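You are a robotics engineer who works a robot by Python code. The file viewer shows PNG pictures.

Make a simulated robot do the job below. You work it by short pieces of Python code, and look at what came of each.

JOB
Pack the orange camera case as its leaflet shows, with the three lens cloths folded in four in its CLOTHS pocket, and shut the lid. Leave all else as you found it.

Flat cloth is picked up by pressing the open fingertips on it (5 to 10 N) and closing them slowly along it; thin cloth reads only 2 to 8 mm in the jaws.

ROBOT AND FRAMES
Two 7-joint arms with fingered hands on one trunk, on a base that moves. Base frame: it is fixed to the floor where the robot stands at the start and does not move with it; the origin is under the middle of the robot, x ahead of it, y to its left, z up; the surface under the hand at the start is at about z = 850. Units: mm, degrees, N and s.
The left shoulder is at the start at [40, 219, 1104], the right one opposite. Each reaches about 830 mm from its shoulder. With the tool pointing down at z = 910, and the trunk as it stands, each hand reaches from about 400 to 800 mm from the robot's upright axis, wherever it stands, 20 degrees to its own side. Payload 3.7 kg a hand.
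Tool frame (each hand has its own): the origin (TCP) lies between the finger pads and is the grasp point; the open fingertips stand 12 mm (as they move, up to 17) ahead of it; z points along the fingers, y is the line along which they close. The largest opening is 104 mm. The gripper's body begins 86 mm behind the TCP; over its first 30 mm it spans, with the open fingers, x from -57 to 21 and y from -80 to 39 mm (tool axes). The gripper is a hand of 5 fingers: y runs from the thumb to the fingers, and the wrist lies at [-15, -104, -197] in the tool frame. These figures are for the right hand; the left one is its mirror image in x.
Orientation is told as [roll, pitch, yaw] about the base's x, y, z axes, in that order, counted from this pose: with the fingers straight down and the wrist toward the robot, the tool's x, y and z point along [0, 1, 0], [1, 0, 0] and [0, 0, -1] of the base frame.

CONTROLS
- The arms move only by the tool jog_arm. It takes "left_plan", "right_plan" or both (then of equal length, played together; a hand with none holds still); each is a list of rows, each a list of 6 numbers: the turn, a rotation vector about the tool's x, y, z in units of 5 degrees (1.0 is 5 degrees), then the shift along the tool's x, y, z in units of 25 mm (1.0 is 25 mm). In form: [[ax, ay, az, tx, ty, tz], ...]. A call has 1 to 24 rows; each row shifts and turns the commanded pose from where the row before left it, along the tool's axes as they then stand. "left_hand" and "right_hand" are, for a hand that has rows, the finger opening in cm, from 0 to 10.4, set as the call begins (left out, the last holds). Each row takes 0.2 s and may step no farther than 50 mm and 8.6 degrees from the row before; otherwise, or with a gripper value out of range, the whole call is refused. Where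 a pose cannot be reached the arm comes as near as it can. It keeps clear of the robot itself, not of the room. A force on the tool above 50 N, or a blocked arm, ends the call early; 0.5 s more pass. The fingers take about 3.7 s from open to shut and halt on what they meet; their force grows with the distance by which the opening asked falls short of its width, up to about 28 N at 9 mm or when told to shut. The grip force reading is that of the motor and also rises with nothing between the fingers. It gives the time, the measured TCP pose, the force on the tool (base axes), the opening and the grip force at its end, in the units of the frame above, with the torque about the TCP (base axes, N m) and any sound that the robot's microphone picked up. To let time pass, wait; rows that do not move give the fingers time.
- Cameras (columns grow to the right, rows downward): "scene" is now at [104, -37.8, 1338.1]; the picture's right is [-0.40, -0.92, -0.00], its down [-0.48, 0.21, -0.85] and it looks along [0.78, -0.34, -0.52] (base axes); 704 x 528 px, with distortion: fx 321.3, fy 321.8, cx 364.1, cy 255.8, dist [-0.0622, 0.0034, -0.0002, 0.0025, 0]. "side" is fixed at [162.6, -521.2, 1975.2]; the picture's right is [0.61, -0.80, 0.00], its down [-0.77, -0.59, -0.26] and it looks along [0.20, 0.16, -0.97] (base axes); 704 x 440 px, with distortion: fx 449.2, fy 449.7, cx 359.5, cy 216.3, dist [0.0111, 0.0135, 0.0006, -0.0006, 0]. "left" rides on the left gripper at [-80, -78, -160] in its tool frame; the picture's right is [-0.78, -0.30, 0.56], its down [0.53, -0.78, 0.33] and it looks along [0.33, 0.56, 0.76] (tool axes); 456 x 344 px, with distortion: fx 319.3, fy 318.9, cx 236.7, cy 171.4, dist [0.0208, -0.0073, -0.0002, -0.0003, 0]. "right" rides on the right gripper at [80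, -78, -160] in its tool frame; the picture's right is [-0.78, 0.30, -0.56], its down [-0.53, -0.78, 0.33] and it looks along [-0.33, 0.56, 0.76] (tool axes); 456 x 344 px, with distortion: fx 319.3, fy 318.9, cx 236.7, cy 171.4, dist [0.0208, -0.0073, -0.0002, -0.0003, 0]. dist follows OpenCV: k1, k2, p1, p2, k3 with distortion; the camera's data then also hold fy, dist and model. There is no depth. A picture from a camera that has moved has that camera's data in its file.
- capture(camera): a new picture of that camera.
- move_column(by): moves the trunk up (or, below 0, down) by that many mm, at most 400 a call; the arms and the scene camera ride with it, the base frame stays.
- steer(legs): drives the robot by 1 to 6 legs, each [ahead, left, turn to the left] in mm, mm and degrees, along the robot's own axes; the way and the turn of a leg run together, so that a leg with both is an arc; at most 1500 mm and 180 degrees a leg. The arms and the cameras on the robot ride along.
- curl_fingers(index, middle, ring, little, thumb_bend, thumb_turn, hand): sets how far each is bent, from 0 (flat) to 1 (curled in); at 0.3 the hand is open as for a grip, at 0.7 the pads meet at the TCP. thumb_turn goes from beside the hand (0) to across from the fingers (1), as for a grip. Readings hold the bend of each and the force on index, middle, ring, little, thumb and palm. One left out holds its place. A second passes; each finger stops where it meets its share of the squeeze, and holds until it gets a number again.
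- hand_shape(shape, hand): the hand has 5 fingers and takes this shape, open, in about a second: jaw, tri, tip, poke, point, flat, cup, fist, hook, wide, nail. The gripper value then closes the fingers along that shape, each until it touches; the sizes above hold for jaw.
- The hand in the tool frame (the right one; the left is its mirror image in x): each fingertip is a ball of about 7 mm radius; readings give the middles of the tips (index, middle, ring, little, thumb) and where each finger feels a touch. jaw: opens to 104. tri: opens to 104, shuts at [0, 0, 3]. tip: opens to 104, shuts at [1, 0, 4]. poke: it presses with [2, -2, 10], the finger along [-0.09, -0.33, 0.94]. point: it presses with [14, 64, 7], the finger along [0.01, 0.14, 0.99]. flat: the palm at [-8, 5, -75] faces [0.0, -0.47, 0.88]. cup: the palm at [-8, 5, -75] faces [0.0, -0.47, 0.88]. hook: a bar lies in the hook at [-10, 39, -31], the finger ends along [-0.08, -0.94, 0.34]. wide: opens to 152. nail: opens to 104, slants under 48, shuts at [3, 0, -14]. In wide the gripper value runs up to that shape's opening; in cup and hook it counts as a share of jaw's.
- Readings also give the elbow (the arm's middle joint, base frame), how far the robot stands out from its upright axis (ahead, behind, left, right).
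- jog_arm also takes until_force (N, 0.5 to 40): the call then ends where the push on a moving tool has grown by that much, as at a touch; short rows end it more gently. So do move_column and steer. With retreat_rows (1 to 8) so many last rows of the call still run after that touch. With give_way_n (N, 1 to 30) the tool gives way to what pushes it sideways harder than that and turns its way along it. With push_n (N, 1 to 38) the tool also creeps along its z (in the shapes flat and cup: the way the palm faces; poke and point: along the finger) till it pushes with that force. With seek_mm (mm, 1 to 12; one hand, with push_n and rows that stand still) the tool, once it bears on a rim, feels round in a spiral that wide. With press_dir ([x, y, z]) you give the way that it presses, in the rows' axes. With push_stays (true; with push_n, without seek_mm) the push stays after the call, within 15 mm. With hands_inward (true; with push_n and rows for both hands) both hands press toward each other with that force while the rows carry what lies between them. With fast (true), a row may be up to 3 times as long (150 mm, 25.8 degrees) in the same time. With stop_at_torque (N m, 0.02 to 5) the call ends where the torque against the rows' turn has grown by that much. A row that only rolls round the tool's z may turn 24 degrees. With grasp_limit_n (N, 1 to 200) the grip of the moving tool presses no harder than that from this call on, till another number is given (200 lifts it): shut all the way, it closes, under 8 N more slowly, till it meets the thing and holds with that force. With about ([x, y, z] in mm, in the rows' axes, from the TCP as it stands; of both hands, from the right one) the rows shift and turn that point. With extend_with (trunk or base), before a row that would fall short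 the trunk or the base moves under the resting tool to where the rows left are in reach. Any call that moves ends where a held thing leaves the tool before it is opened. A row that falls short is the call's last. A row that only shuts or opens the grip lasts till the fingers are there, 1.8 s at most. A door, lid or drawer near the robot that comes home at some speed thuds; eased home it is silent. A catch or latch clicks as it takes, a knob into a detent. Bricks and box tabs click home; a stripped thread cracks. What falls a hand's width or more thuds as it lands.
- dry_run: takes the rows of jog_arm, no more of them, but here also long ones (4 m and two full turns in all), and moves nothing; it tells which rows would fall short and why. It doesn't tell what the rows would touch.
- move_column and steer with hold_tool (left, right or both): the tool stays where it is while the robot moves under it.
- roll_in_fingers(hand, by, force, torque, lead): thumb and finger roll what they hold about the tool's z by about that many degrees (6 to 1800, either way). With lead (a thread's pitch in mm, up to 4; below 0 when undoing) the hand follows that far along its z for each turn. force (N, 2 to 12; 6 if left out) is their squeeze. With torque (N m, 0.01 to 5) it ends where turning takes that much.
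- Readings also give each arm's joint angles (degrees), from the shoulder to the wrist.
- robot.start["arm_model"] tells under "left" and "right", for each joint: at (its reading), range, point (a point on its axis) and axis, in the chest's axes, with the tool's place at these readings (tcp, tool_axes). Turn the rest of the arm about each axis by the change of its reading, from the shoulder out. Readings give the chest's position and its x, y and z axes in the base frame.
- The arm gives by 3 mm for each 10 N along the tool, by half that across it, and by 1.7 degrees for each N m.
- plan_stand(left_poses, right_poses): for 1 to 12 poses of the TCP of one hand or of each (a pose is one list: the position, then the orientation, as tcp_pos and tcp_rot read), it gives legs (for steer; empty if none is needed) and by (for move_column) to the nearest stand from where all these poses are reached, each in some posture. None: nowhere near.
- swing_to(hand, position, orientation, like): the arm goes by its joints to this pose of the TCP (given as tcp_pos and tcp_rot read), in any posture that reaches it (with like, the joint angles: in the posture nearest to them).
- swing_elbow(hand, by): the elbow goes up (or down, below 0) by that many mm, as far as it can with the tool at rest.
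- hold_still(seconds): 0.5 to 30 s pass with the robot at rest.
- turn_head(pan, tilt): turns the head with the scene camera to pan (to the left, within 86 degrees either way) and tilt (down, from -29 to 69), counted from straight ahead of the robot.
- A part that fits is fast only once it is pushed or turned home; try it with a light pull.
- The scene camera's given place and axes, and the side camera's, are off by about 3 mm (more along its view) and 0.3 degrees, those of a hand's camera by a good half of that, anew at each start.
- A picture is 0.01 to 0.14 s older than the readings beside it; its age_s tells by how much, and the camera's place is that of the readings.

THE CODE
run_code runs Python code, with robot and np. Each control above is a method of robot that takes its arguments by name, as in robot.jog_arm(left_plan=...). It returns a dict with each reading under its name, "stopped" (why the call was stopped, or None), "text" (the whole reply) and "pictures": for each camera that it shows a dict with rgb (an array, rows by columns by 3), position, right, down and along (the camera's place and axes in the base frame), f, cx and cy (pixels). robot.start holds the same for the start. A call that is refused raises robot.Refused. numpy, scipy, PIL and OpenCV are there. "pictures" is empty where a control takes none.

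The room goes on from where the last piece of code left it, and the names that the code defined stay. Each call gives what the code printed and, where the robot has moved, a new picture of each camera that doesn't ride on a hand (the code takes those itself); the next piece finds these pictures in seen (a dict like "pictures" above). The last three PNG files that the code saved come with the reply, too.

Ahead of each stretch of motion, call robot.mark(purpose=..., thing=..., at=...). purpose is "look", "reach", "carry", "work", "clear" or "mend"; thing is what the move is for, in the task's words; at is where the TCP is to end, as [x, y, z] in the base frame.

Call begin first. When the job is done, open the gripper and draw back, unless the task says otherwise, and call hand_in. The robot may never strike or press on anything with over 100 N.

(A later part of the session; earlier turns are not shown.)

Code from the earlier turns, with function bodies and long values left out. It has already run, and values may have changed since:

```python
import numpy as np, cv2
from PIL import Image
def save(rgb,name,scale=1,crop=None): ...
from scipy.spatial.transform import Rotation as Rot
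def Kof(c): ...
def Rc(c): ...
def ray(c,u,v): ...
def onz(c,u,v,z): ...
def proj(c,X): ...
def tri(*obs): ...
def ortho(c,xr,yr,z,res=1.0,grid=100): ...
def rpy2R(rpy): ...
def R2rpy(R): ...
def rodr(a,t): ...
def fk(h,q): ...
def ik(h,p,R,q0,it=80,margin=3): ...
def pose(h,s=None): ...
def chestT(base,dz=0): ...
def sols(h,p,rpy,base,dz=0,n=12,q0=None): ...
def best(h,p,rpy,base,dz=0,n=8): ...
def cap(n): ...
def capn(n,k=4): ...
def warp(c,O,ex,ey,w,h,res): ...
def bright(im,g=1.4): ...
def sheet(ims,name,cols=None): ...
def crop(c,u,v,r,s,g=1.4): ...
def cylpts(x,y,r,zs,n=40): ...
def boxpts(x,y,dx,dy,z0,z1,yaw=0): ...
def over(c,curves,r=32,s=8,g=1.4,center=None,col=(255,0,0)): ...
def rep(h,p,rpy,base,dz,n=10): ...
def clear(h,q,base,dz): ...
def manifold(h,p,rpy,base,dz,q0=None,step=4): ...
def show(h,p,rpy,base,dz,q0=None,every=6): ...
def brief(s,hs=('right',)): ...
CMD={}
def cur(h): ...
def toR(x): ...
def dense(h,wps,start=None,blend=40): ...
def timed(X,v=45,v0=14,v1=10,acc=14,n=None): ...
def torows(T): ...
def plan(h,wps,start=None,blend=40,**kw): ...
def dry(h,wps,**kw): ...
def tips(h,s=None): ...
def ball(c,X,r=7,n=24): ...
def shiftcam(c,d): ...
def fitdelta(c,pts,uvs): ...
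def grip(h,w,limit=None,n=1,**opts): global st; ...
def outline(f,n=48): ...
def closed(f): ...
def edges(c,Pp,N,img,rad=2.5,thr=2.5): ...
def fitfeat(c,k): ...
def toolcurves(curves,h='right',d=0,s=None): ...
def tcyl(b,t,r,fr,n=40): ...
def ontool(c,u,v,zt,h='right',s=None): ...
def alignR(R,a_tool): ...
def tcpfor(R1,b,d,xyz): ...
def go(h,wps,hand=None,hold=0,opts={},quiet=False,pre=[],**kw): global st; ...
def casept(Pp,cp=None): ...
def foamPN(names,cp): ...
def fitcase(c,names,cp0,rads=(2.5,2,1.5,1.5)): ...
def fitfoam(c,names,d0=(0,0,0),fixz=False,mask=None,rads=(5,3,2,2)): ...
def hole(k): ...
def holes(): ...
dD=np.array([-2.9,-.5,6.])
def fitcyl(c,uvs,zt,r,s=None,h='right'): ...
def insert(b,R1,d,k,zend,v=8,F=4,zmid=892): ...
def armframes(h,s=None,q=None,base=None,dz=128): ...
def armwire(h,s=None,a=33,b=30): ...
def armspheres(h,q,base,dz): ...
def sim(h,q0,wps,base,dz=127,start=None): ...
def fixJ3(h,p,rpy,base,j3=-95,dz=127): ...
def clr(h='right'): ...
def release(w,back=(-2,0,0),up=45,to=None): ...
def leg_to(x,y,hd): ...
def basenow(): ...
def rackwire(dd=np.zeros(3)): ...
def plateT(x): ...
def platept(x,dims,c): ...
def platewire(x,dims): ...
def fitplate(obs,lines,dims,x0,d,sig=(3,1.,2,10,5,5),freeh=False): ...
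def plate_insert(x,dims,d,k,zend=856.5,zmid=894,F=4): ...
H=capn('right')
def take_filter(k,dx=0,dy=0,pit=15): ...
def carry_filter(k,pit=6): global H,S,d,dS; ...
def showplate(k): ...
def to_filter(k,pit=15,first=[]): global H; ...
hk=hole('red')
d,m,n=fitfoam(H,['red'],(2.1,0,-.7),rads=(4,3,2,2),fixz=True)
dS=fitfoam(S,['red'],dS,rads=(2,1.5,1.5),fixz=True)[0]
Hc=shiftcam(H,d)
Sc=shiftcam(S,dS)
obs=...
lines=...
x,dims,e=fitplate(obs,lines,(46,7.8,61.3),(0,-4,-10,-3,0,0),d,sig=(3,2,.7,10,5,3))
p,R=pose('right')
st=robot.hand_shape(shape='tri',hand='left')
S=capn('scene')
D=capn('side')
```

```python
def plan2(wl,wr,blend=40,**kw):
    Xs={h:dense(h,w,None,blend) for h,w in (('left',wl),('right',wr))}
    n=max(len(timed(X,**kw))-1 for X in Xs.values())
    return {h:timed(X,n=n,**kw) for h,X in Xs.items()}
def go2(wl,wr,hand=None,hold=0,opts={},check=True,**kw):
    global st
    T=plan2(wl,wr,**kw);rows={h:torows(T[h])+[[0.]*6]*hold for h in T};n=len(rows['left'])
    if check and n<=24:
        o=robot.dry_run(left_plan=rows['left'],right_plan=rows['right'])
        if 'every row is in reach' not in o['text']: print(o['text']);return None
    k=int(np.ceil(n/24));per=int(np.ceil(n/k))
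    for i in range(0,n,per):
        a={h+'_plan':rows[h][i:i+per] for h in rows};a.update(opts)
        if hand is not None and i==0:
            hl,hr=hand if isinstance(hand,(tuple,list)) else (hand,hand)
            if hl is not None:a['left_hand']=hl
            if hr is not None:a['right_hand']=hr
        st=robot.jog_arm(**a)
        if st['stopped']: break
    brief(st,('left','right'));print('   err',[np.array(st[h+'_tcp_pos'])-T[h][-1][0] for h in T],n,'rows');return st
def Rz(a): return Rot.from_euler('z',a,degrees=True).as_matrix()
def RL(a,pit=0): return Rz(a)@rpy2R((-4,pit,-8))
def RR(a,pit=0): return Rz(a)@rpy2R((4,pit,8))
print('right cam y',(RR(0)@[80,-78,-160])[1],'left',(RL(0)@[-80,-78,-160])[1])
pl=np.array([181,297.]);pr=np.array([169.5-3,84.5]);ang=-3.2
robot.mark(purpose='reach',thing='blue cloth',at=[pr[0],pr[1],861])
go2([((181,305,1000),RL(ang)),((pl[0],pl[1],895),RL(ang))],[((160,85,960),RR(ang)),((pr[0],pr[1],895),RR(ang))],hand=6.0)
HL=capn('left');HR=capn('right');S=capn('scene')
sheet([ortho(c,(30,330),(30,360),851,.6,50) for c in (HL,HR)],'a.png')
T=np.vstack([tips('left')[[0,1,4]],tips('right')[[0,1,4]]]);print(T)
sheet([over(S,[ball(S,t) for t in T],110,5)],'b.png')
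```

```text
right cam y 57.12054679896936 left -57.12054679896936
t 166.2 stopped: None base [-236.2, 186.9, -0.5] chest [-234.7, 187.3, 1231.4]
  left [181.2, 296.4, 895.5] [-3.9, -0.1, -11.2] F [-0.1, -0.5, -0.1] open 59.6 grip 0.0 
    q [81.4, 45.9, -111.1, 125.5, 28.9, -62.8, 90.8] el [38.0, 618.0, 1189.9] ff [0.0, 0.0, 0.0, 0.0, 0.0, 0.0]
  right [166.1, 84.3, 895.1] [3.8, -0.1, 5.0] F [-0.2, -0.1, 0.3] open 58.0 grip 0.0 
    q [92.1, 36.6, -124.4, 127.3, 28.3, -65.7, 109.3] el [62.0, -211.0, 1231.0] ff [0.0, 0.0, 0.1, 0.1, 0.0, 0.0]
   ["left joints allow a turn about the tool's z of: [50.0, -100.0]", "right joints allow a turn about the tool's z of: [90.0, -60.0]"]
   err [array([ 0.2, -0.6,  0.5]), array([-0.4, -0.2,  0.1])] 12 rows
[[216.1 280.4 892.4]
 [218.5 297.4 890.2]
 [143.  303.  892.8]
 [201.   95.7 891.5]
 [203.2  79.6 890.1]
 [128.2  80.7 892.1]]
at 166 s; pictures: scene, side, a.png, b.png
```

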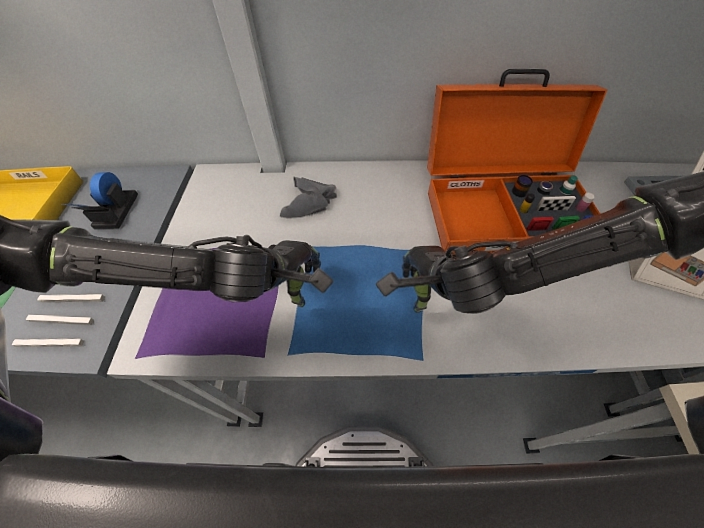

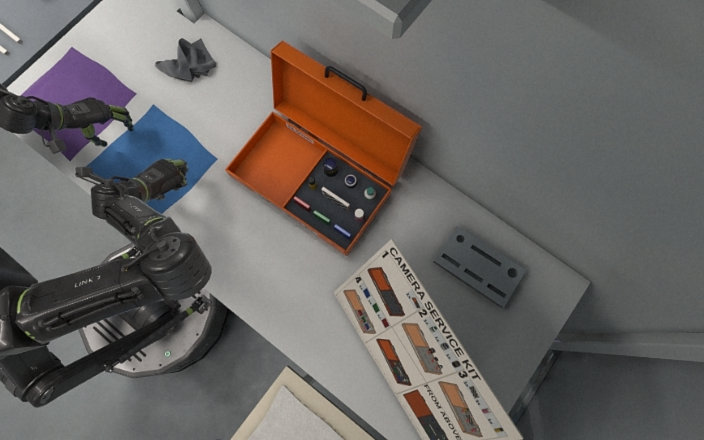

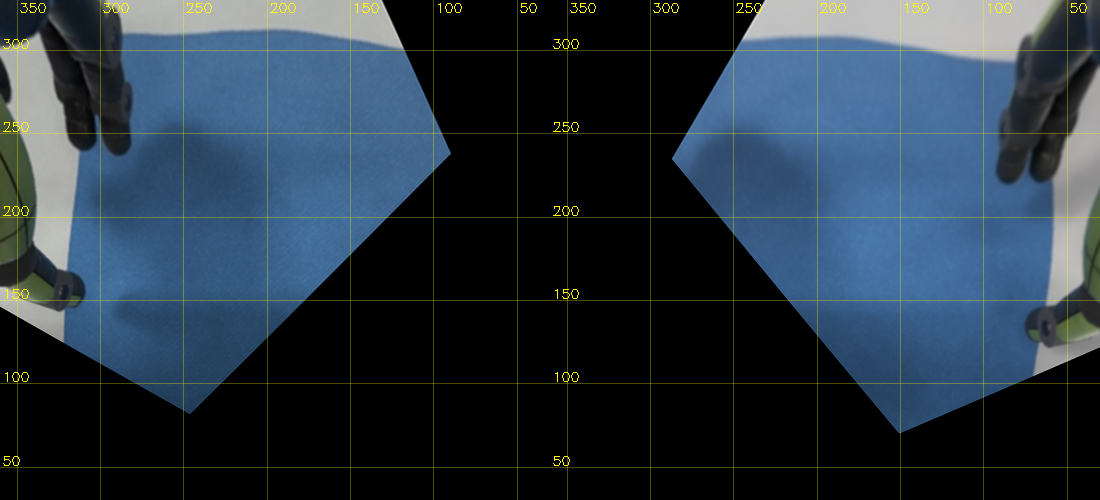

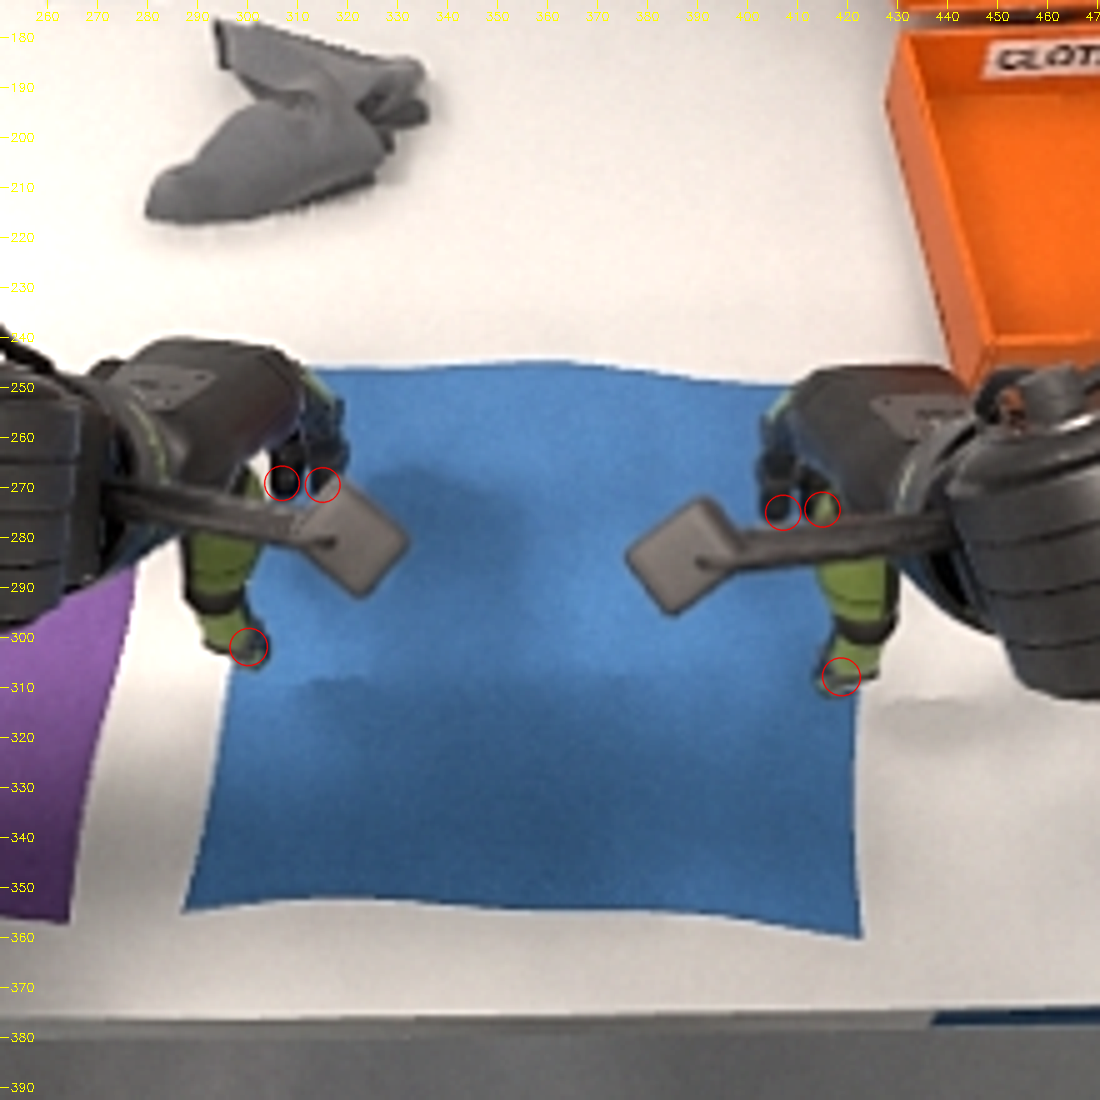

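```python
go2([((183.5,297,865),None)],[((168.5,83,865),None)],v=14,v0=10,v1=6)
Z=[[0.]*6]
robot.mark(purpose='work',thing='blue cloth',at=[168.5,83,861])
st=robot.jog_arm(left_plan=Z*3,right_plan=Z*3,push_n=7);brief(st,('left','right'))
print(tips('left')[[0,1,4]],tips('right')[[0,1,4]])
```

```text
t 167.8 stopped: None base [-236.2, 186.9, -0.5] chest [-234.6, 187.3, 1231.4]
  left [182.5, 296.9, 865.4] [-3.9, -0.1, -11.3] F [0.2, -0.6, 0.1] open 59.6 grip 0.1 
    q [77.0, 44.8, -111.6, 122.0, 24.3, -60.8, 91.7] el [36.8, 613.9, 1170.8] ff [0.1, 0.0, 0.1, 0.0, 0.0, 0.0]
  right [169.5, 83.0, 865.5] [3.8, 0.0, 4.9] F [-0.2, 0.1, 0.2] open 58.0 grip 0.2 
    q [87.4, 35.9, -124.9, 123.5, 23.9, -64.2, 109.9] el [62.8, -208.1, 1208.9] ff [0.1, 0.0, 0.0, 0.1, 0.0, 0.0]
   ["left joints allow a turn about the tool's z of: [50.0, -110.0]", "right joints allow a turn about the tool's z of: [100.0, -360.0]"]
   err [array([-1. , -0.1,  0.4]), array([1. , 0. , 0.5])] 3 rows
t 168.9 stopped: None base [-236.2, 186.9, -0.5] chest [-236.4, 187.6, 1231.8]
  left [183.6, 296.6, 862.2] [-3.8, -0.5, -11.2] F [-0.8, 0.4, 8.2] open 59.6 grip 0.1 
    q [76.3, 44.5, -111.5, 121.3, 23.5, -60.5, 91.9] el [37.9, 612.1, 1168.8] ff [0.0, 2.3, 0.0, 0.0, 0.0, 0.0]
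  right [170.3, 84.0, 860.6] [3.7, -0.4, 5.0] F [-0.3, -0.5, 6.6] open 59.2 grip 0.0 
    q [86.4, 35.6, -124.9, 122.6, 22.9, -64.0, 110.0] el [64.2, -206.9, 1204.0] ff [0.0, 0.1, 0.0, 0.0, 0.0, 0.1]
   ["left joints allow a turn about the tool's z of: [50.0, -110.0]", "right joints allow a turn about the tool's z of: [100.0, -360.0]"]
[[218.5 280.6 859.3]
 [220.8 297.9 858.8]
 [145.4 303.2 859.2]] [[205.3  95.4 857.2]
 [206.7  78.9 857.6]
 [131.9  80.9 857.2]]
at 169 s; pictures: scene, side
```

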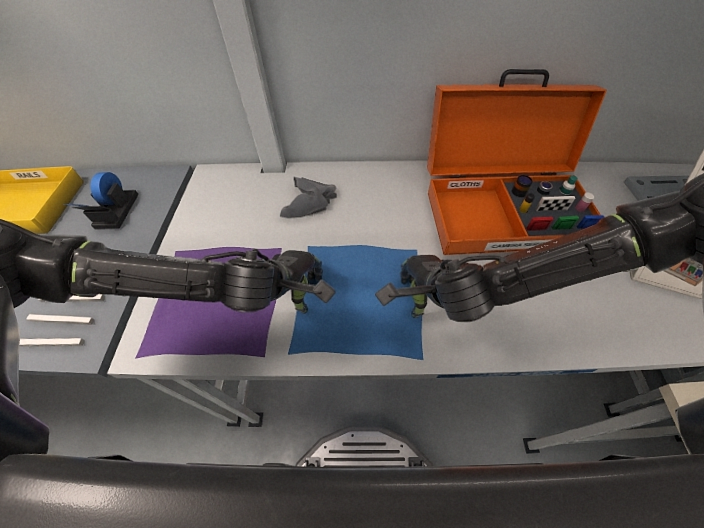

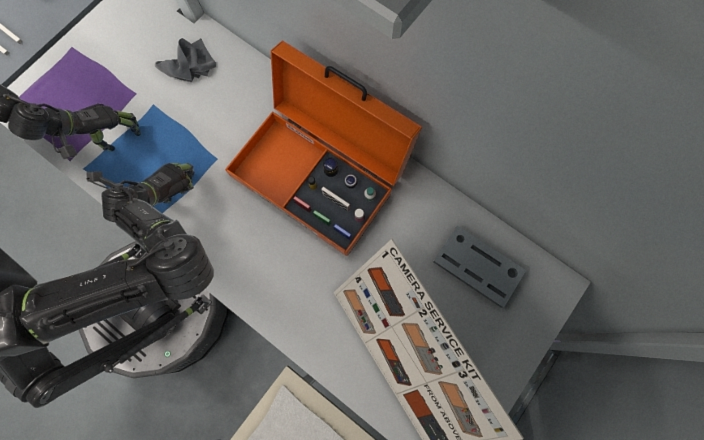

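```python
st=robot.jog_arm(left_plan=Z*4,right_plan=Z*4,push_n=7,left_hand=0,right_hand=0,grasp_limit_n=20);brief(st,('left','right'))
print(st['left_fingertips'],st['right_fingertips'])
HL=capn('left',2);HR=capn('right',2)
sheet([bright(HL['rgb']),bright(HR['rgb'])],'a.png');save(np.array(Image.open('a.png')),'a.png',2)
```

```text
t 173.0 stopped: None base [-236.2, 186.8, -0.5] chest [-236.3, 187.1, 1231.7]
  left [182.9, 294.5, 861.0] [-4.1, -0.4, -11.4] F [-0.7, -3.5, 6.3] open 0.0 grip 20.1 
    q [76.0, 44.5, -111.4, 121.1, 23.5, -60.1, 91.8] el [37.9, 612.0, 1166.8] ff [0.0, 0.0, 0.0, 0.0, 0.0, 0.0]
  right [169.9, 84.3, 861.3] [3.9, -0.3, 5.0] F [-0.1, 2.2, 6.3] open 0.0 grip 19.4 
    q [86.4, 35.7, -124.7, 122.7, 23.1, -64.0, 109.9] el [64.2, -206.9, 1204.0] ff [0.0, 0.0, 0.0, 0.0, 0.0, 0.0]
   ["left joints allow a turn about the tool's z of: [50.0, -110.0]", "right joints allow a turn about the tool's z of: [100.0, -360.0]"]
[[-5.7, 0.0, 3.6], [10.3, -6.6, -3.5], [25.5, -6.4, -63.8], [36.9, -6.1, -69.5], [2.9, 8.9, -2.8]] [[13.8, 2.0, 3.8], [-8.2, 3.9, 4.1], [-26.0, -7.1, -63.5], [-35.8, -6.0, -69.4], [2.1, -8.3, 3.4]]
at 173 s; pictures: scene, side, a.png
```

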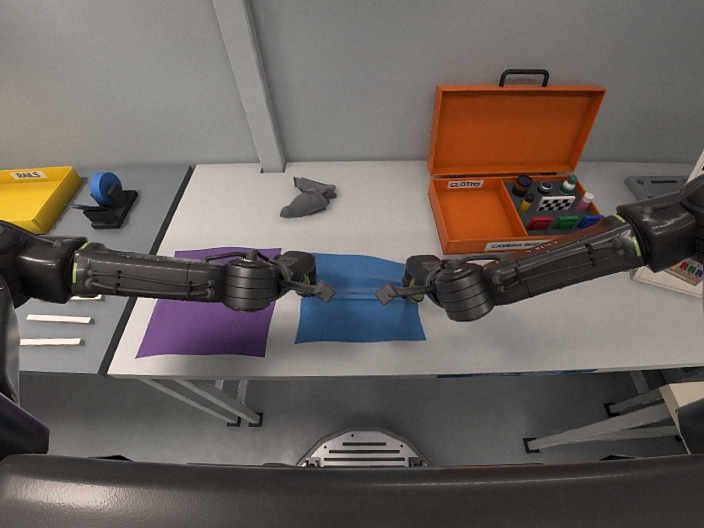

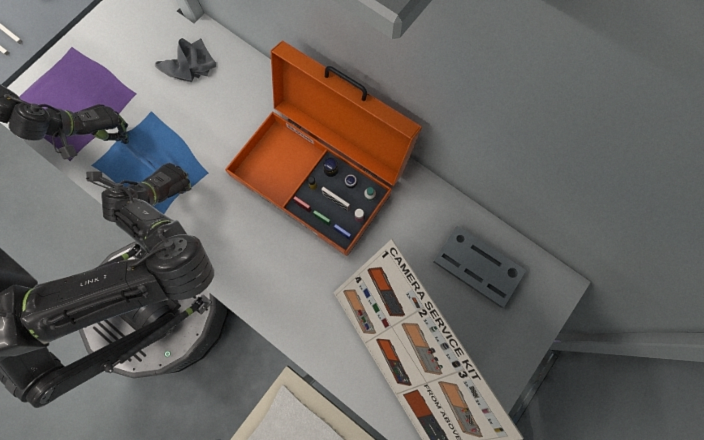

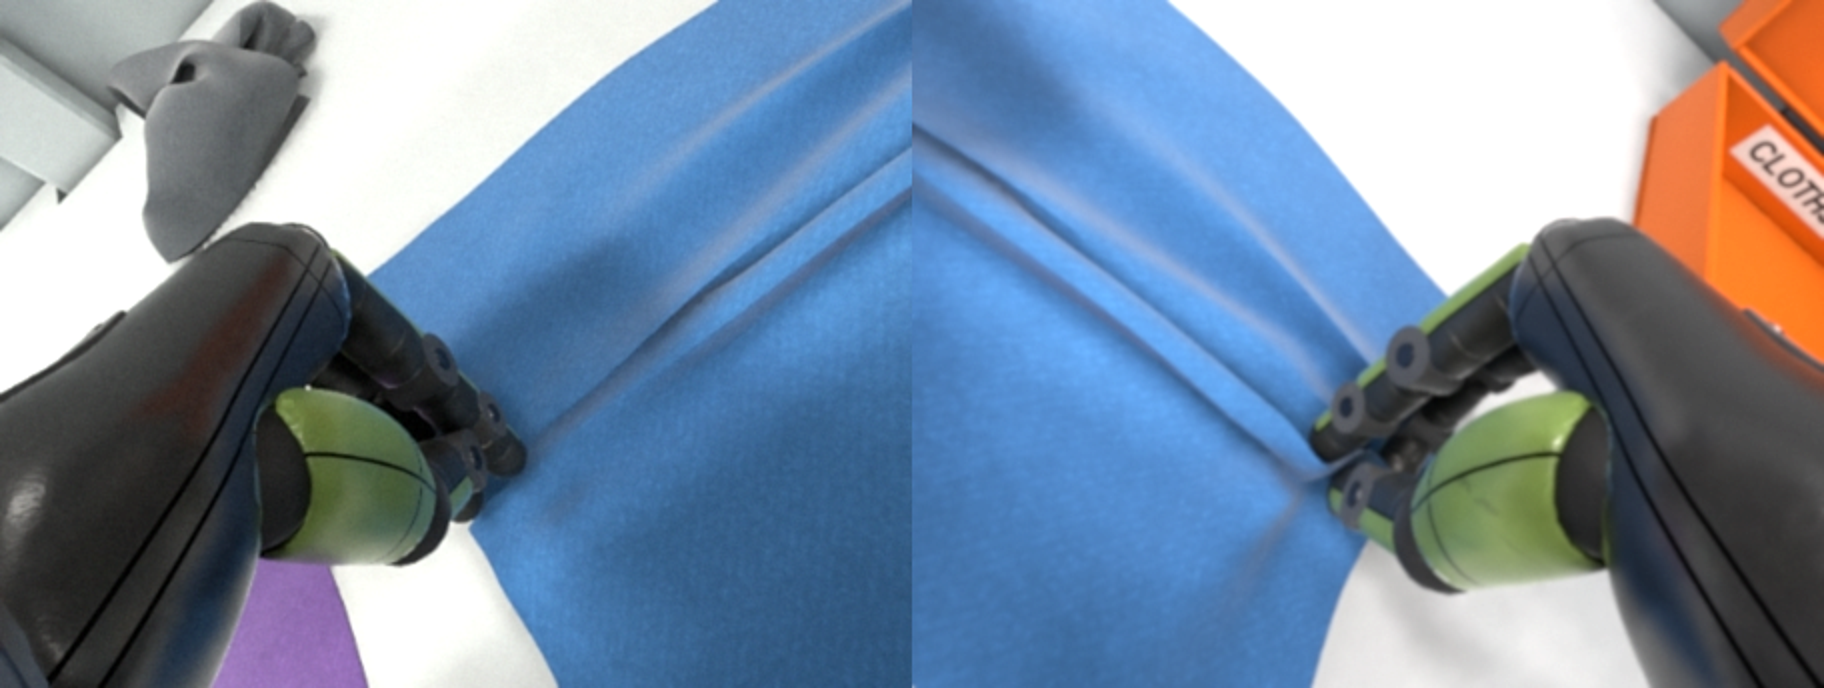

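```python
pL,RLc=pose('left');pR,RRc=pose('right')
robot.mark(purpose='work',thing='blue cloth',at=[170,84,1005])
go2([((184,296.5,1005),None)],[((169,83.5,1005),None)],v=20,v0=6,v1=10,acc=4)
print(st['left_fingertips'],st['right_fingertips'])
HL=capn('left',2);HR=capn('right',2);S=capn('scene',2)
def hands(name='a.png'):
    global HL,HR
    HL=capn('left',2);HR=capn('right',2)
    sheet([cv2.resize(bright(c['rgb'],1.2),None,fx=2,fy=2,interpolation=cv2.INTER_CUBIC) for c in (HL,HR)],name)
hands()
```

```text
t 175.9 stopped: None base [-236.2, 186.9, -0.5] chest [-235.0, 187.1, 1231.8]
  left [184.5, 298.2, 1001.4] [-4.0, -0.1, -11.2] F [0.1, -0.4, 0.2] open 0.0 grip 3.2 
    q [95.0, 49.2, -103.4, 131.5, 49.2, -68.4, 83.3] el [28.8, 630.8, 1247.0] ff [0.1, 0.1, 0.0, 0.0, 0.0, 0.0]
  right [168.4, 82.2, 1001.8] [3.9, -0.1, 5.0] F [0.0, -0.4, 0.1] open 0.0 grip 20.1 
    q [107.4, 41.0, -116.8, 133.7, 49.1, -67.7, 100.4] el [40.0, -230.2, 1299.2] ff [0.0, 0.0, 0.0, 0.0, 0.0, 0.1]
   ["left joints allow a turn about the tool's z of: [230.0, -100.0]", "right joints allow a turn about the tool's z of: [90.0, -50.0]"]
   err [array([ 0.5,  1.7, -3.6]), array([-0.6, -1.3, -3.2])] 10 rows
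[[-10.6, -0.4, 3.0], [10.0, -7.1, -2.1], [24.6, -5.8, -61.7], [37.1, -7.2, -67.3], [0.0, 5.4, -4.0]] [[10.2, 4.6, 5.2], [-7.8, 2.7, 4.0], [-24.5, -4.0, -65.2], [-37.5, -5.0, -69.6], [1.9, -7.7, 4.4]]
at 176 s; pictures: scene, side, a.png
```

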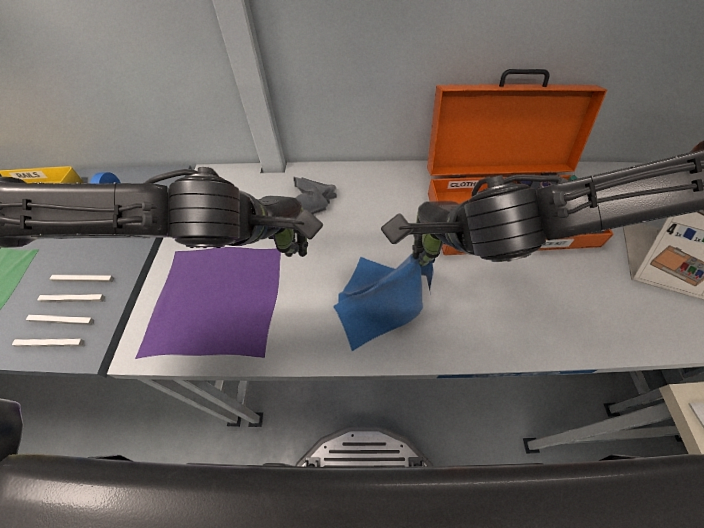

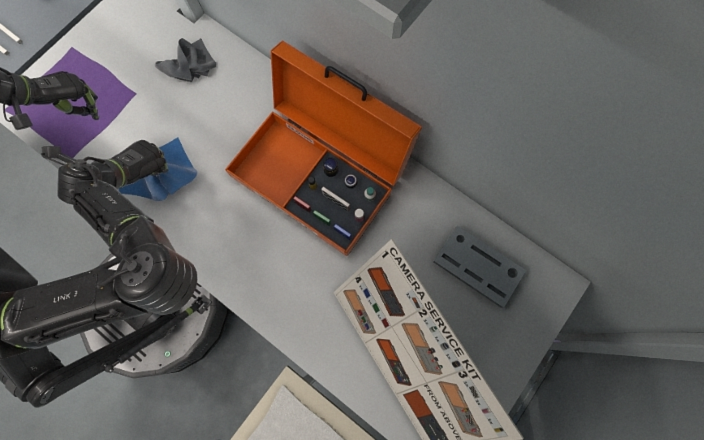

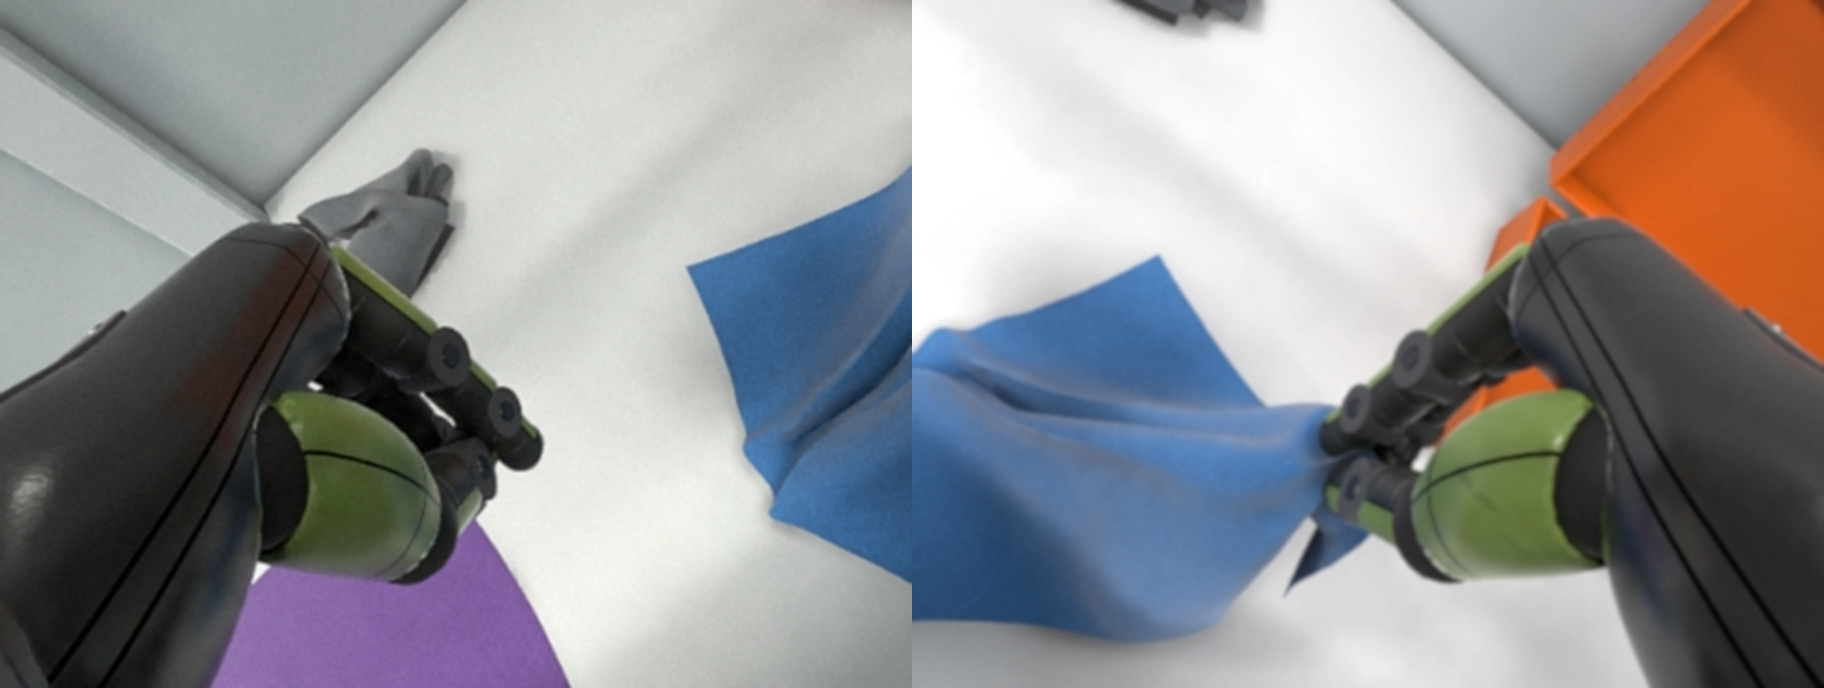

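```python
D=capn('side')
def maps(xr=(0,400),yr=(-100,400),res=.55,name='a.png',cams=None,g=1.2):
    global S,D
    S=capn('scene',3);D=capn('side',3)
    sheet([bright(ortho(c,xr,yr,851,res,50),g) for c in (cams or (S,shiftcam(D,dD)))],name)
maps()
sheet([ortho(c,(0,330),(0,330),851,.5,50) for c in (HL,HR)],'b.png')
```

```text
at 176 s; pictures: a.png, b.png
```

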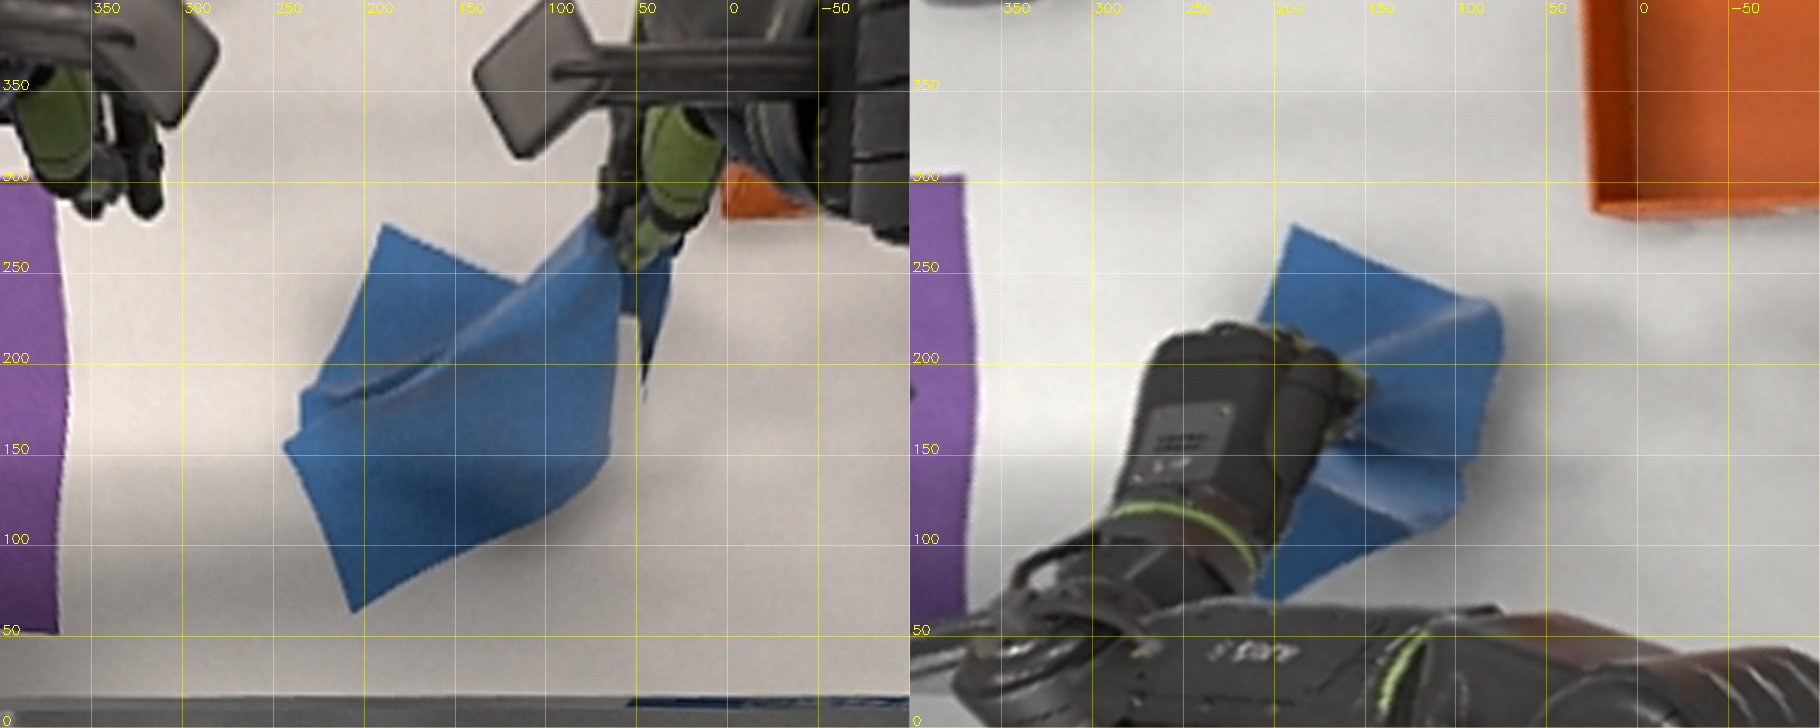

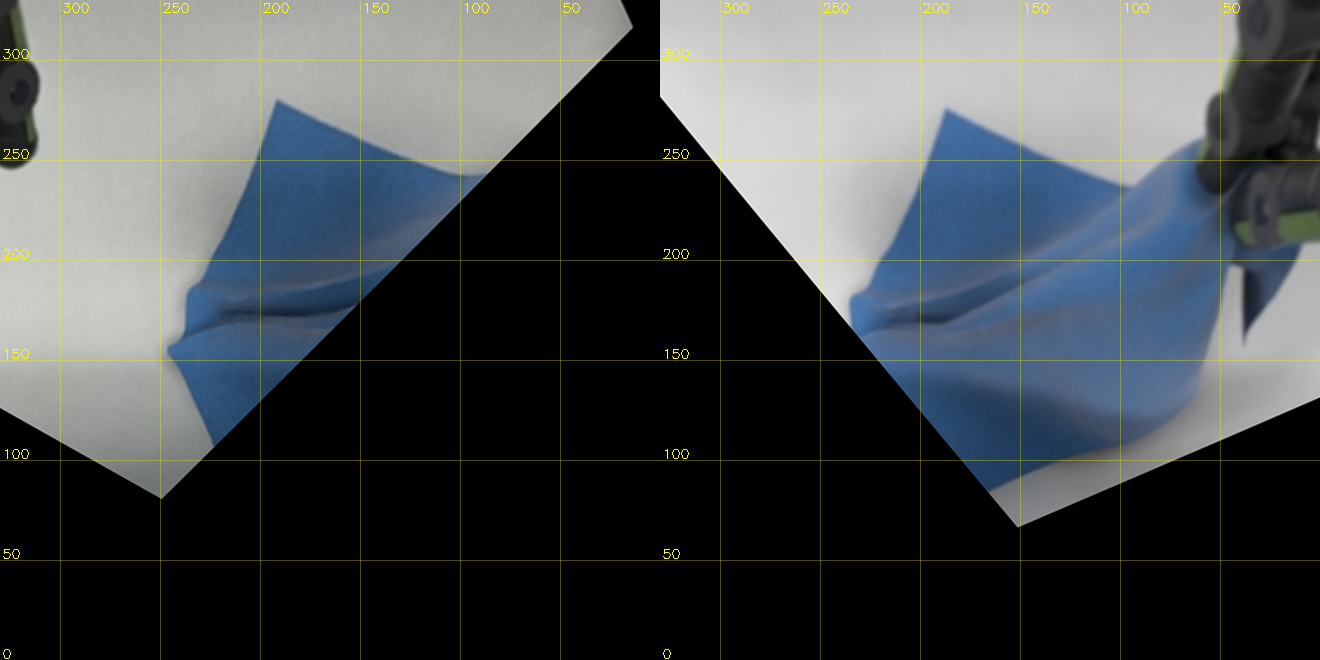

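```python
robot.mark(purpose='mend',thing='blue cloth',at=[174,216,861])
st=robot.hand_shape(shape='jaw',hand='left')
Rl=rpy2R((0,0,-6))
go2([((178,230,930),Rl),((174,216,900),Rl),((174,216,868),Rl)],[((168,28,955),None)],hand=(5.6,None),v=16,v0=10,v1=6,blend=15)
st=robot.jog_arm(left_plan=Z*3,push_n=7);brief(st,('left',));print(st['left_fingertips'])
hands()
```

```text
t 180.5 stopped: None base [-236.2, 186.9, -0.5] chest [-234.7, 186.2, 1232.4]
  left [173.8, 215.0, 868.4] [0.2, -0.1, -6.0] F [-0.2, 0.0, 0.1] open 56.0 grip 0.0 
    q [77.8, 24.4, -111.6, 117.2, 28.9, -78.0, 103.2] el [93.7, 517.1, 1163.1] ff [0.0, 0.0, 0.0, 0.0, 0.0, 0.1]
  right [168.7, 29.3, 955.1] [3.8, -0.1, 5.0] F [-0.2, -0.2, 0.3] open 0.0 grip 20.2 
    q [101.7, 51.3, -122.6, 133.7, 37.8, -61.9, 96.1] el [6.0, -271.9, 1265.1] ff [0.0, 0.0, 0.0, 0.0, 0.0, 0.0]
   ["left joints allow a turn about the tool's z of: [70.0, -90.0]", "right joints allow a turn about the tool's z of: [90.0, -40.0]"]
   err [array([-0.2, -1. ,  0.4]), array([0.7, 1.3, 0.1])] 11 rows
t 181.4 stopped: None base [-236.2, 186.9, -0.5] chest [-235.3, 186.4, 1232.4]
  left [173.9, 215.2, 861.7] [0.1, -0.4, -6.0] F [-0.6, 0.1, 5.9] open 56.0 grip 0.1 
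    q [76.9, 24.4, -111.9, 116.5, 27.6, -77.5, 103.4] el [93.2, 517.2, 1157.9] ff [0.1, 0.2, 0.0, 0.0, 0.0, 0.1]
   ["left joints allow a turn about the tool's z of: [70.0, -90.0]"]
[[-5.5, 34.9, 4.2], [11.0, 35.0, 3.8], [27.6, 35.9, -0.4], [42.1, 38.1, -11.9], [0.6, -36.0, 3.4]]
at 181 s; pictures: scene, side, a.png
```

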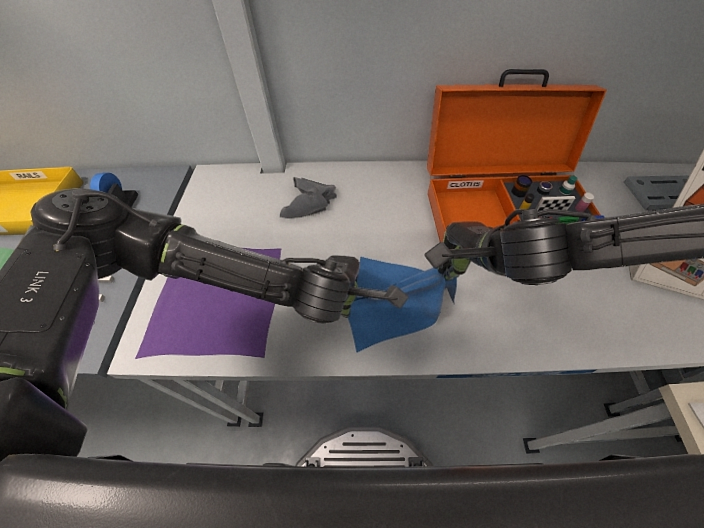

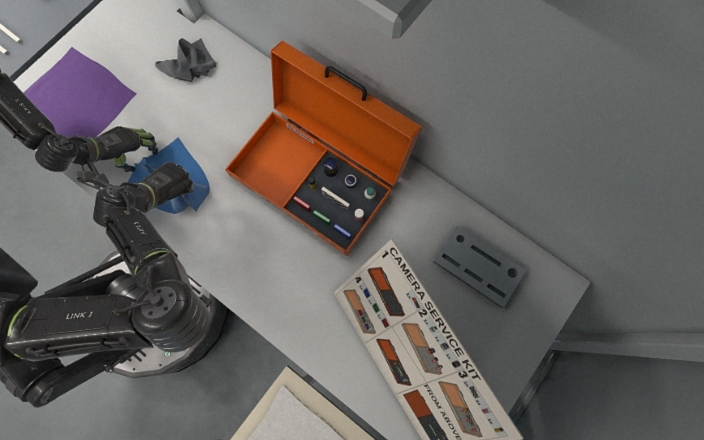

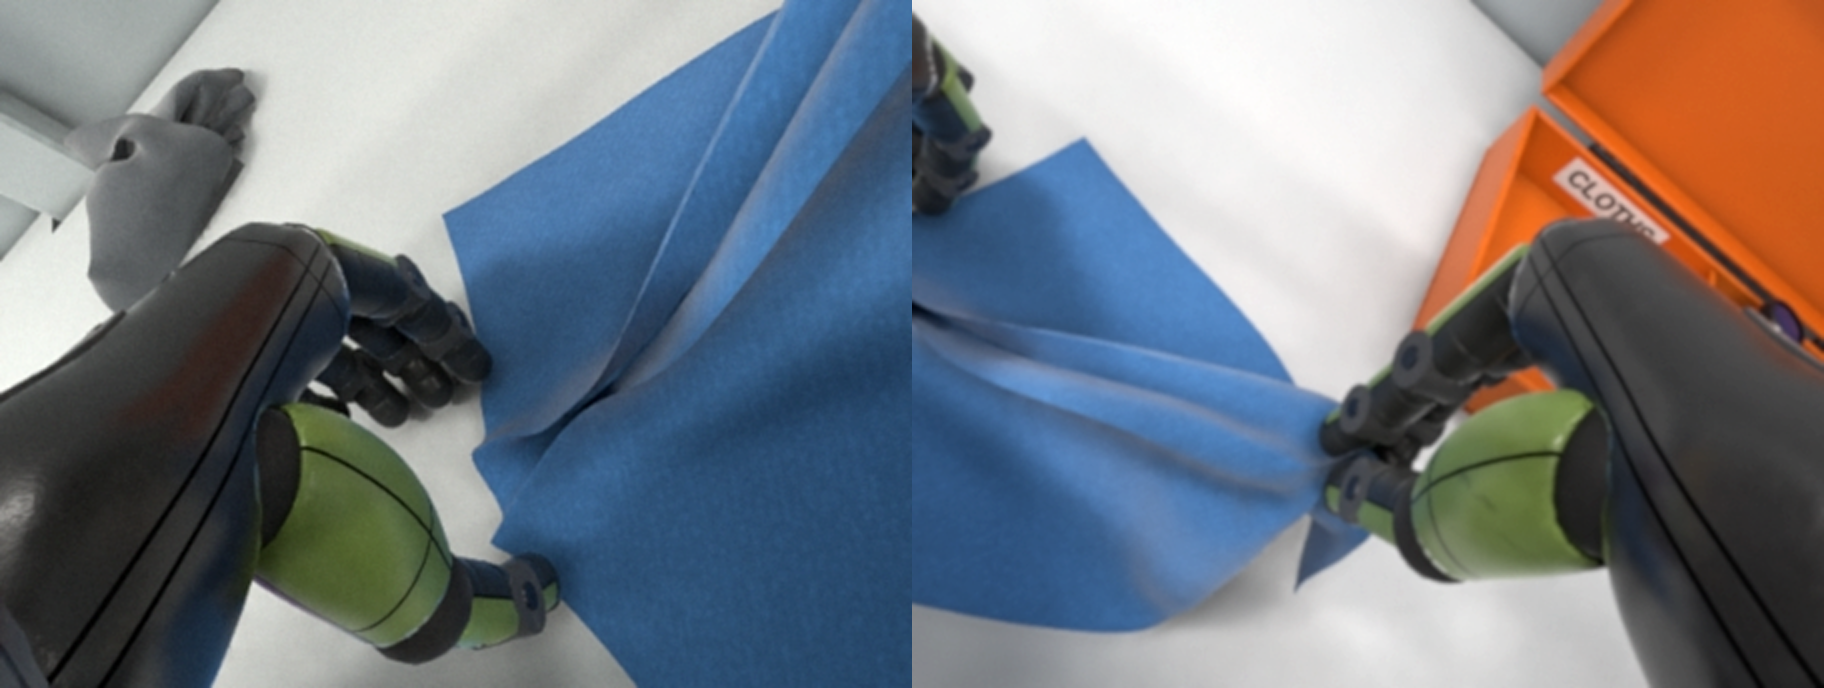

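```python
im=ortho(HL,(80,300),(100,280),851,.25,20)
for t in tips('left')[[0,1,4]]: cv2.circle(im,(int((280-t[1])*4),int((300-t[0])*4)),28,(255,0,0),1)
sheet([im],'a.png');maps(name='b.png')
```

```text
at 181 s; pictures: a.png, b.png
```

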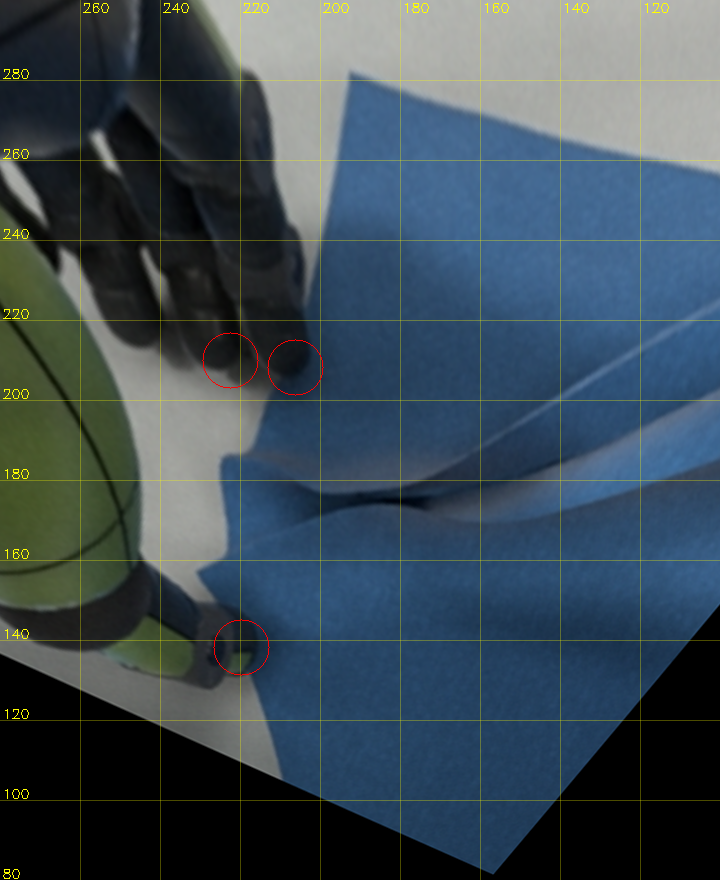

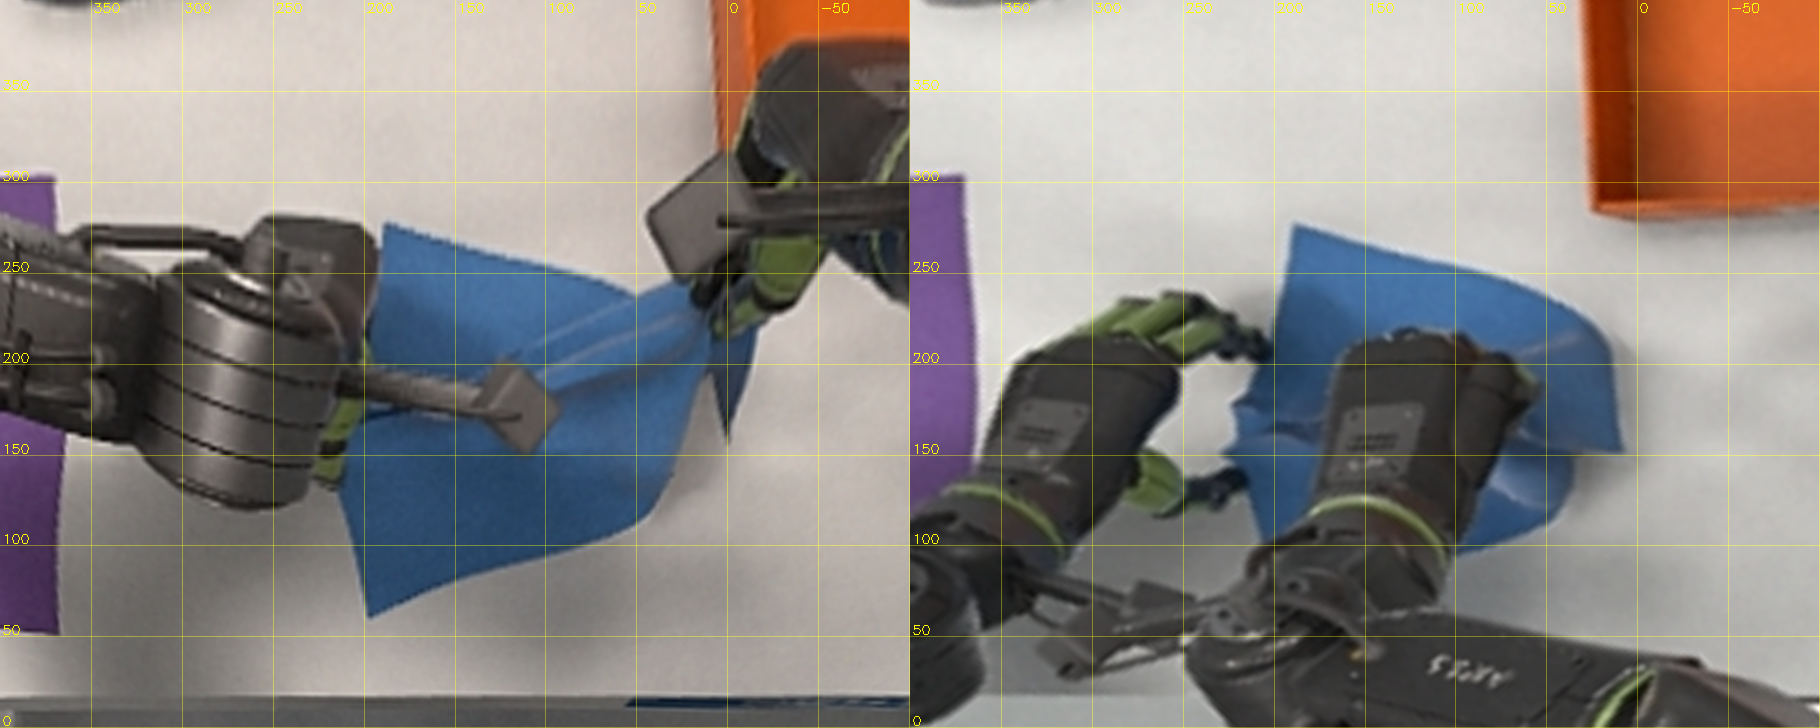

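```python
p,R=pose('left')
go('left',[((173.5,212,874),R),((173,195,874),R),((173,193,866),R)],v=14,v0=8,v1=6,blend=6,quiet=True)
def pinch(hs,F=7,limit=10,pre=3,n=3):
    global st
    st=robot.jog_arm(push_n=F,**{h+'_plan':Z*pre for h in hs})
    for h in hs: print(h,'pressed',st[h+'_tcp_pos'],st[h+'_ft_force'])
    st=robot.jog_arm(push_n=F,grasp_limit_n=limit,**{h+'_plan':Z*n for h in hs},**{h+'_hand':0 for h in hs});brief(st,hs)
    for h in hs: print(h,st[h+'_fingertips'])
pinch(['left'])
hands()
```

```text
left pressed [173.7, 192.8, 861.7] [-1.0, 0.2, 8.2]
t 186.7 stopped: None base [-236.2, 186.8, -0.5] chest [-235.6, 186.3, 1232.4]
  left [173.4, 192.2, 862.5] [0.0, 0.0, -6.0] F [-0.1, -0.5, 6.7] open 0.0 grip 9.7 
    q [75.7, 20.6, -110.0, 113.9, 29.0, -79.1, 103.0] el [98.0, 496.9, 1152.1] ff [0.0, 0.0, 0.0, 0.0, 4.0, 0.0]
   ["left joints allow a turn about the tool's z of: [70.0, -90.0]"]
left [[-5.6, 1.5, 4.4], [11.0, 1.9, 3.3], [28.0, 0.3, 0.6], [41.5, 2.3, -12.0], [-0.4, -10.9, 3.8]]
at 187 s; pictures: scene, side, a.png
```

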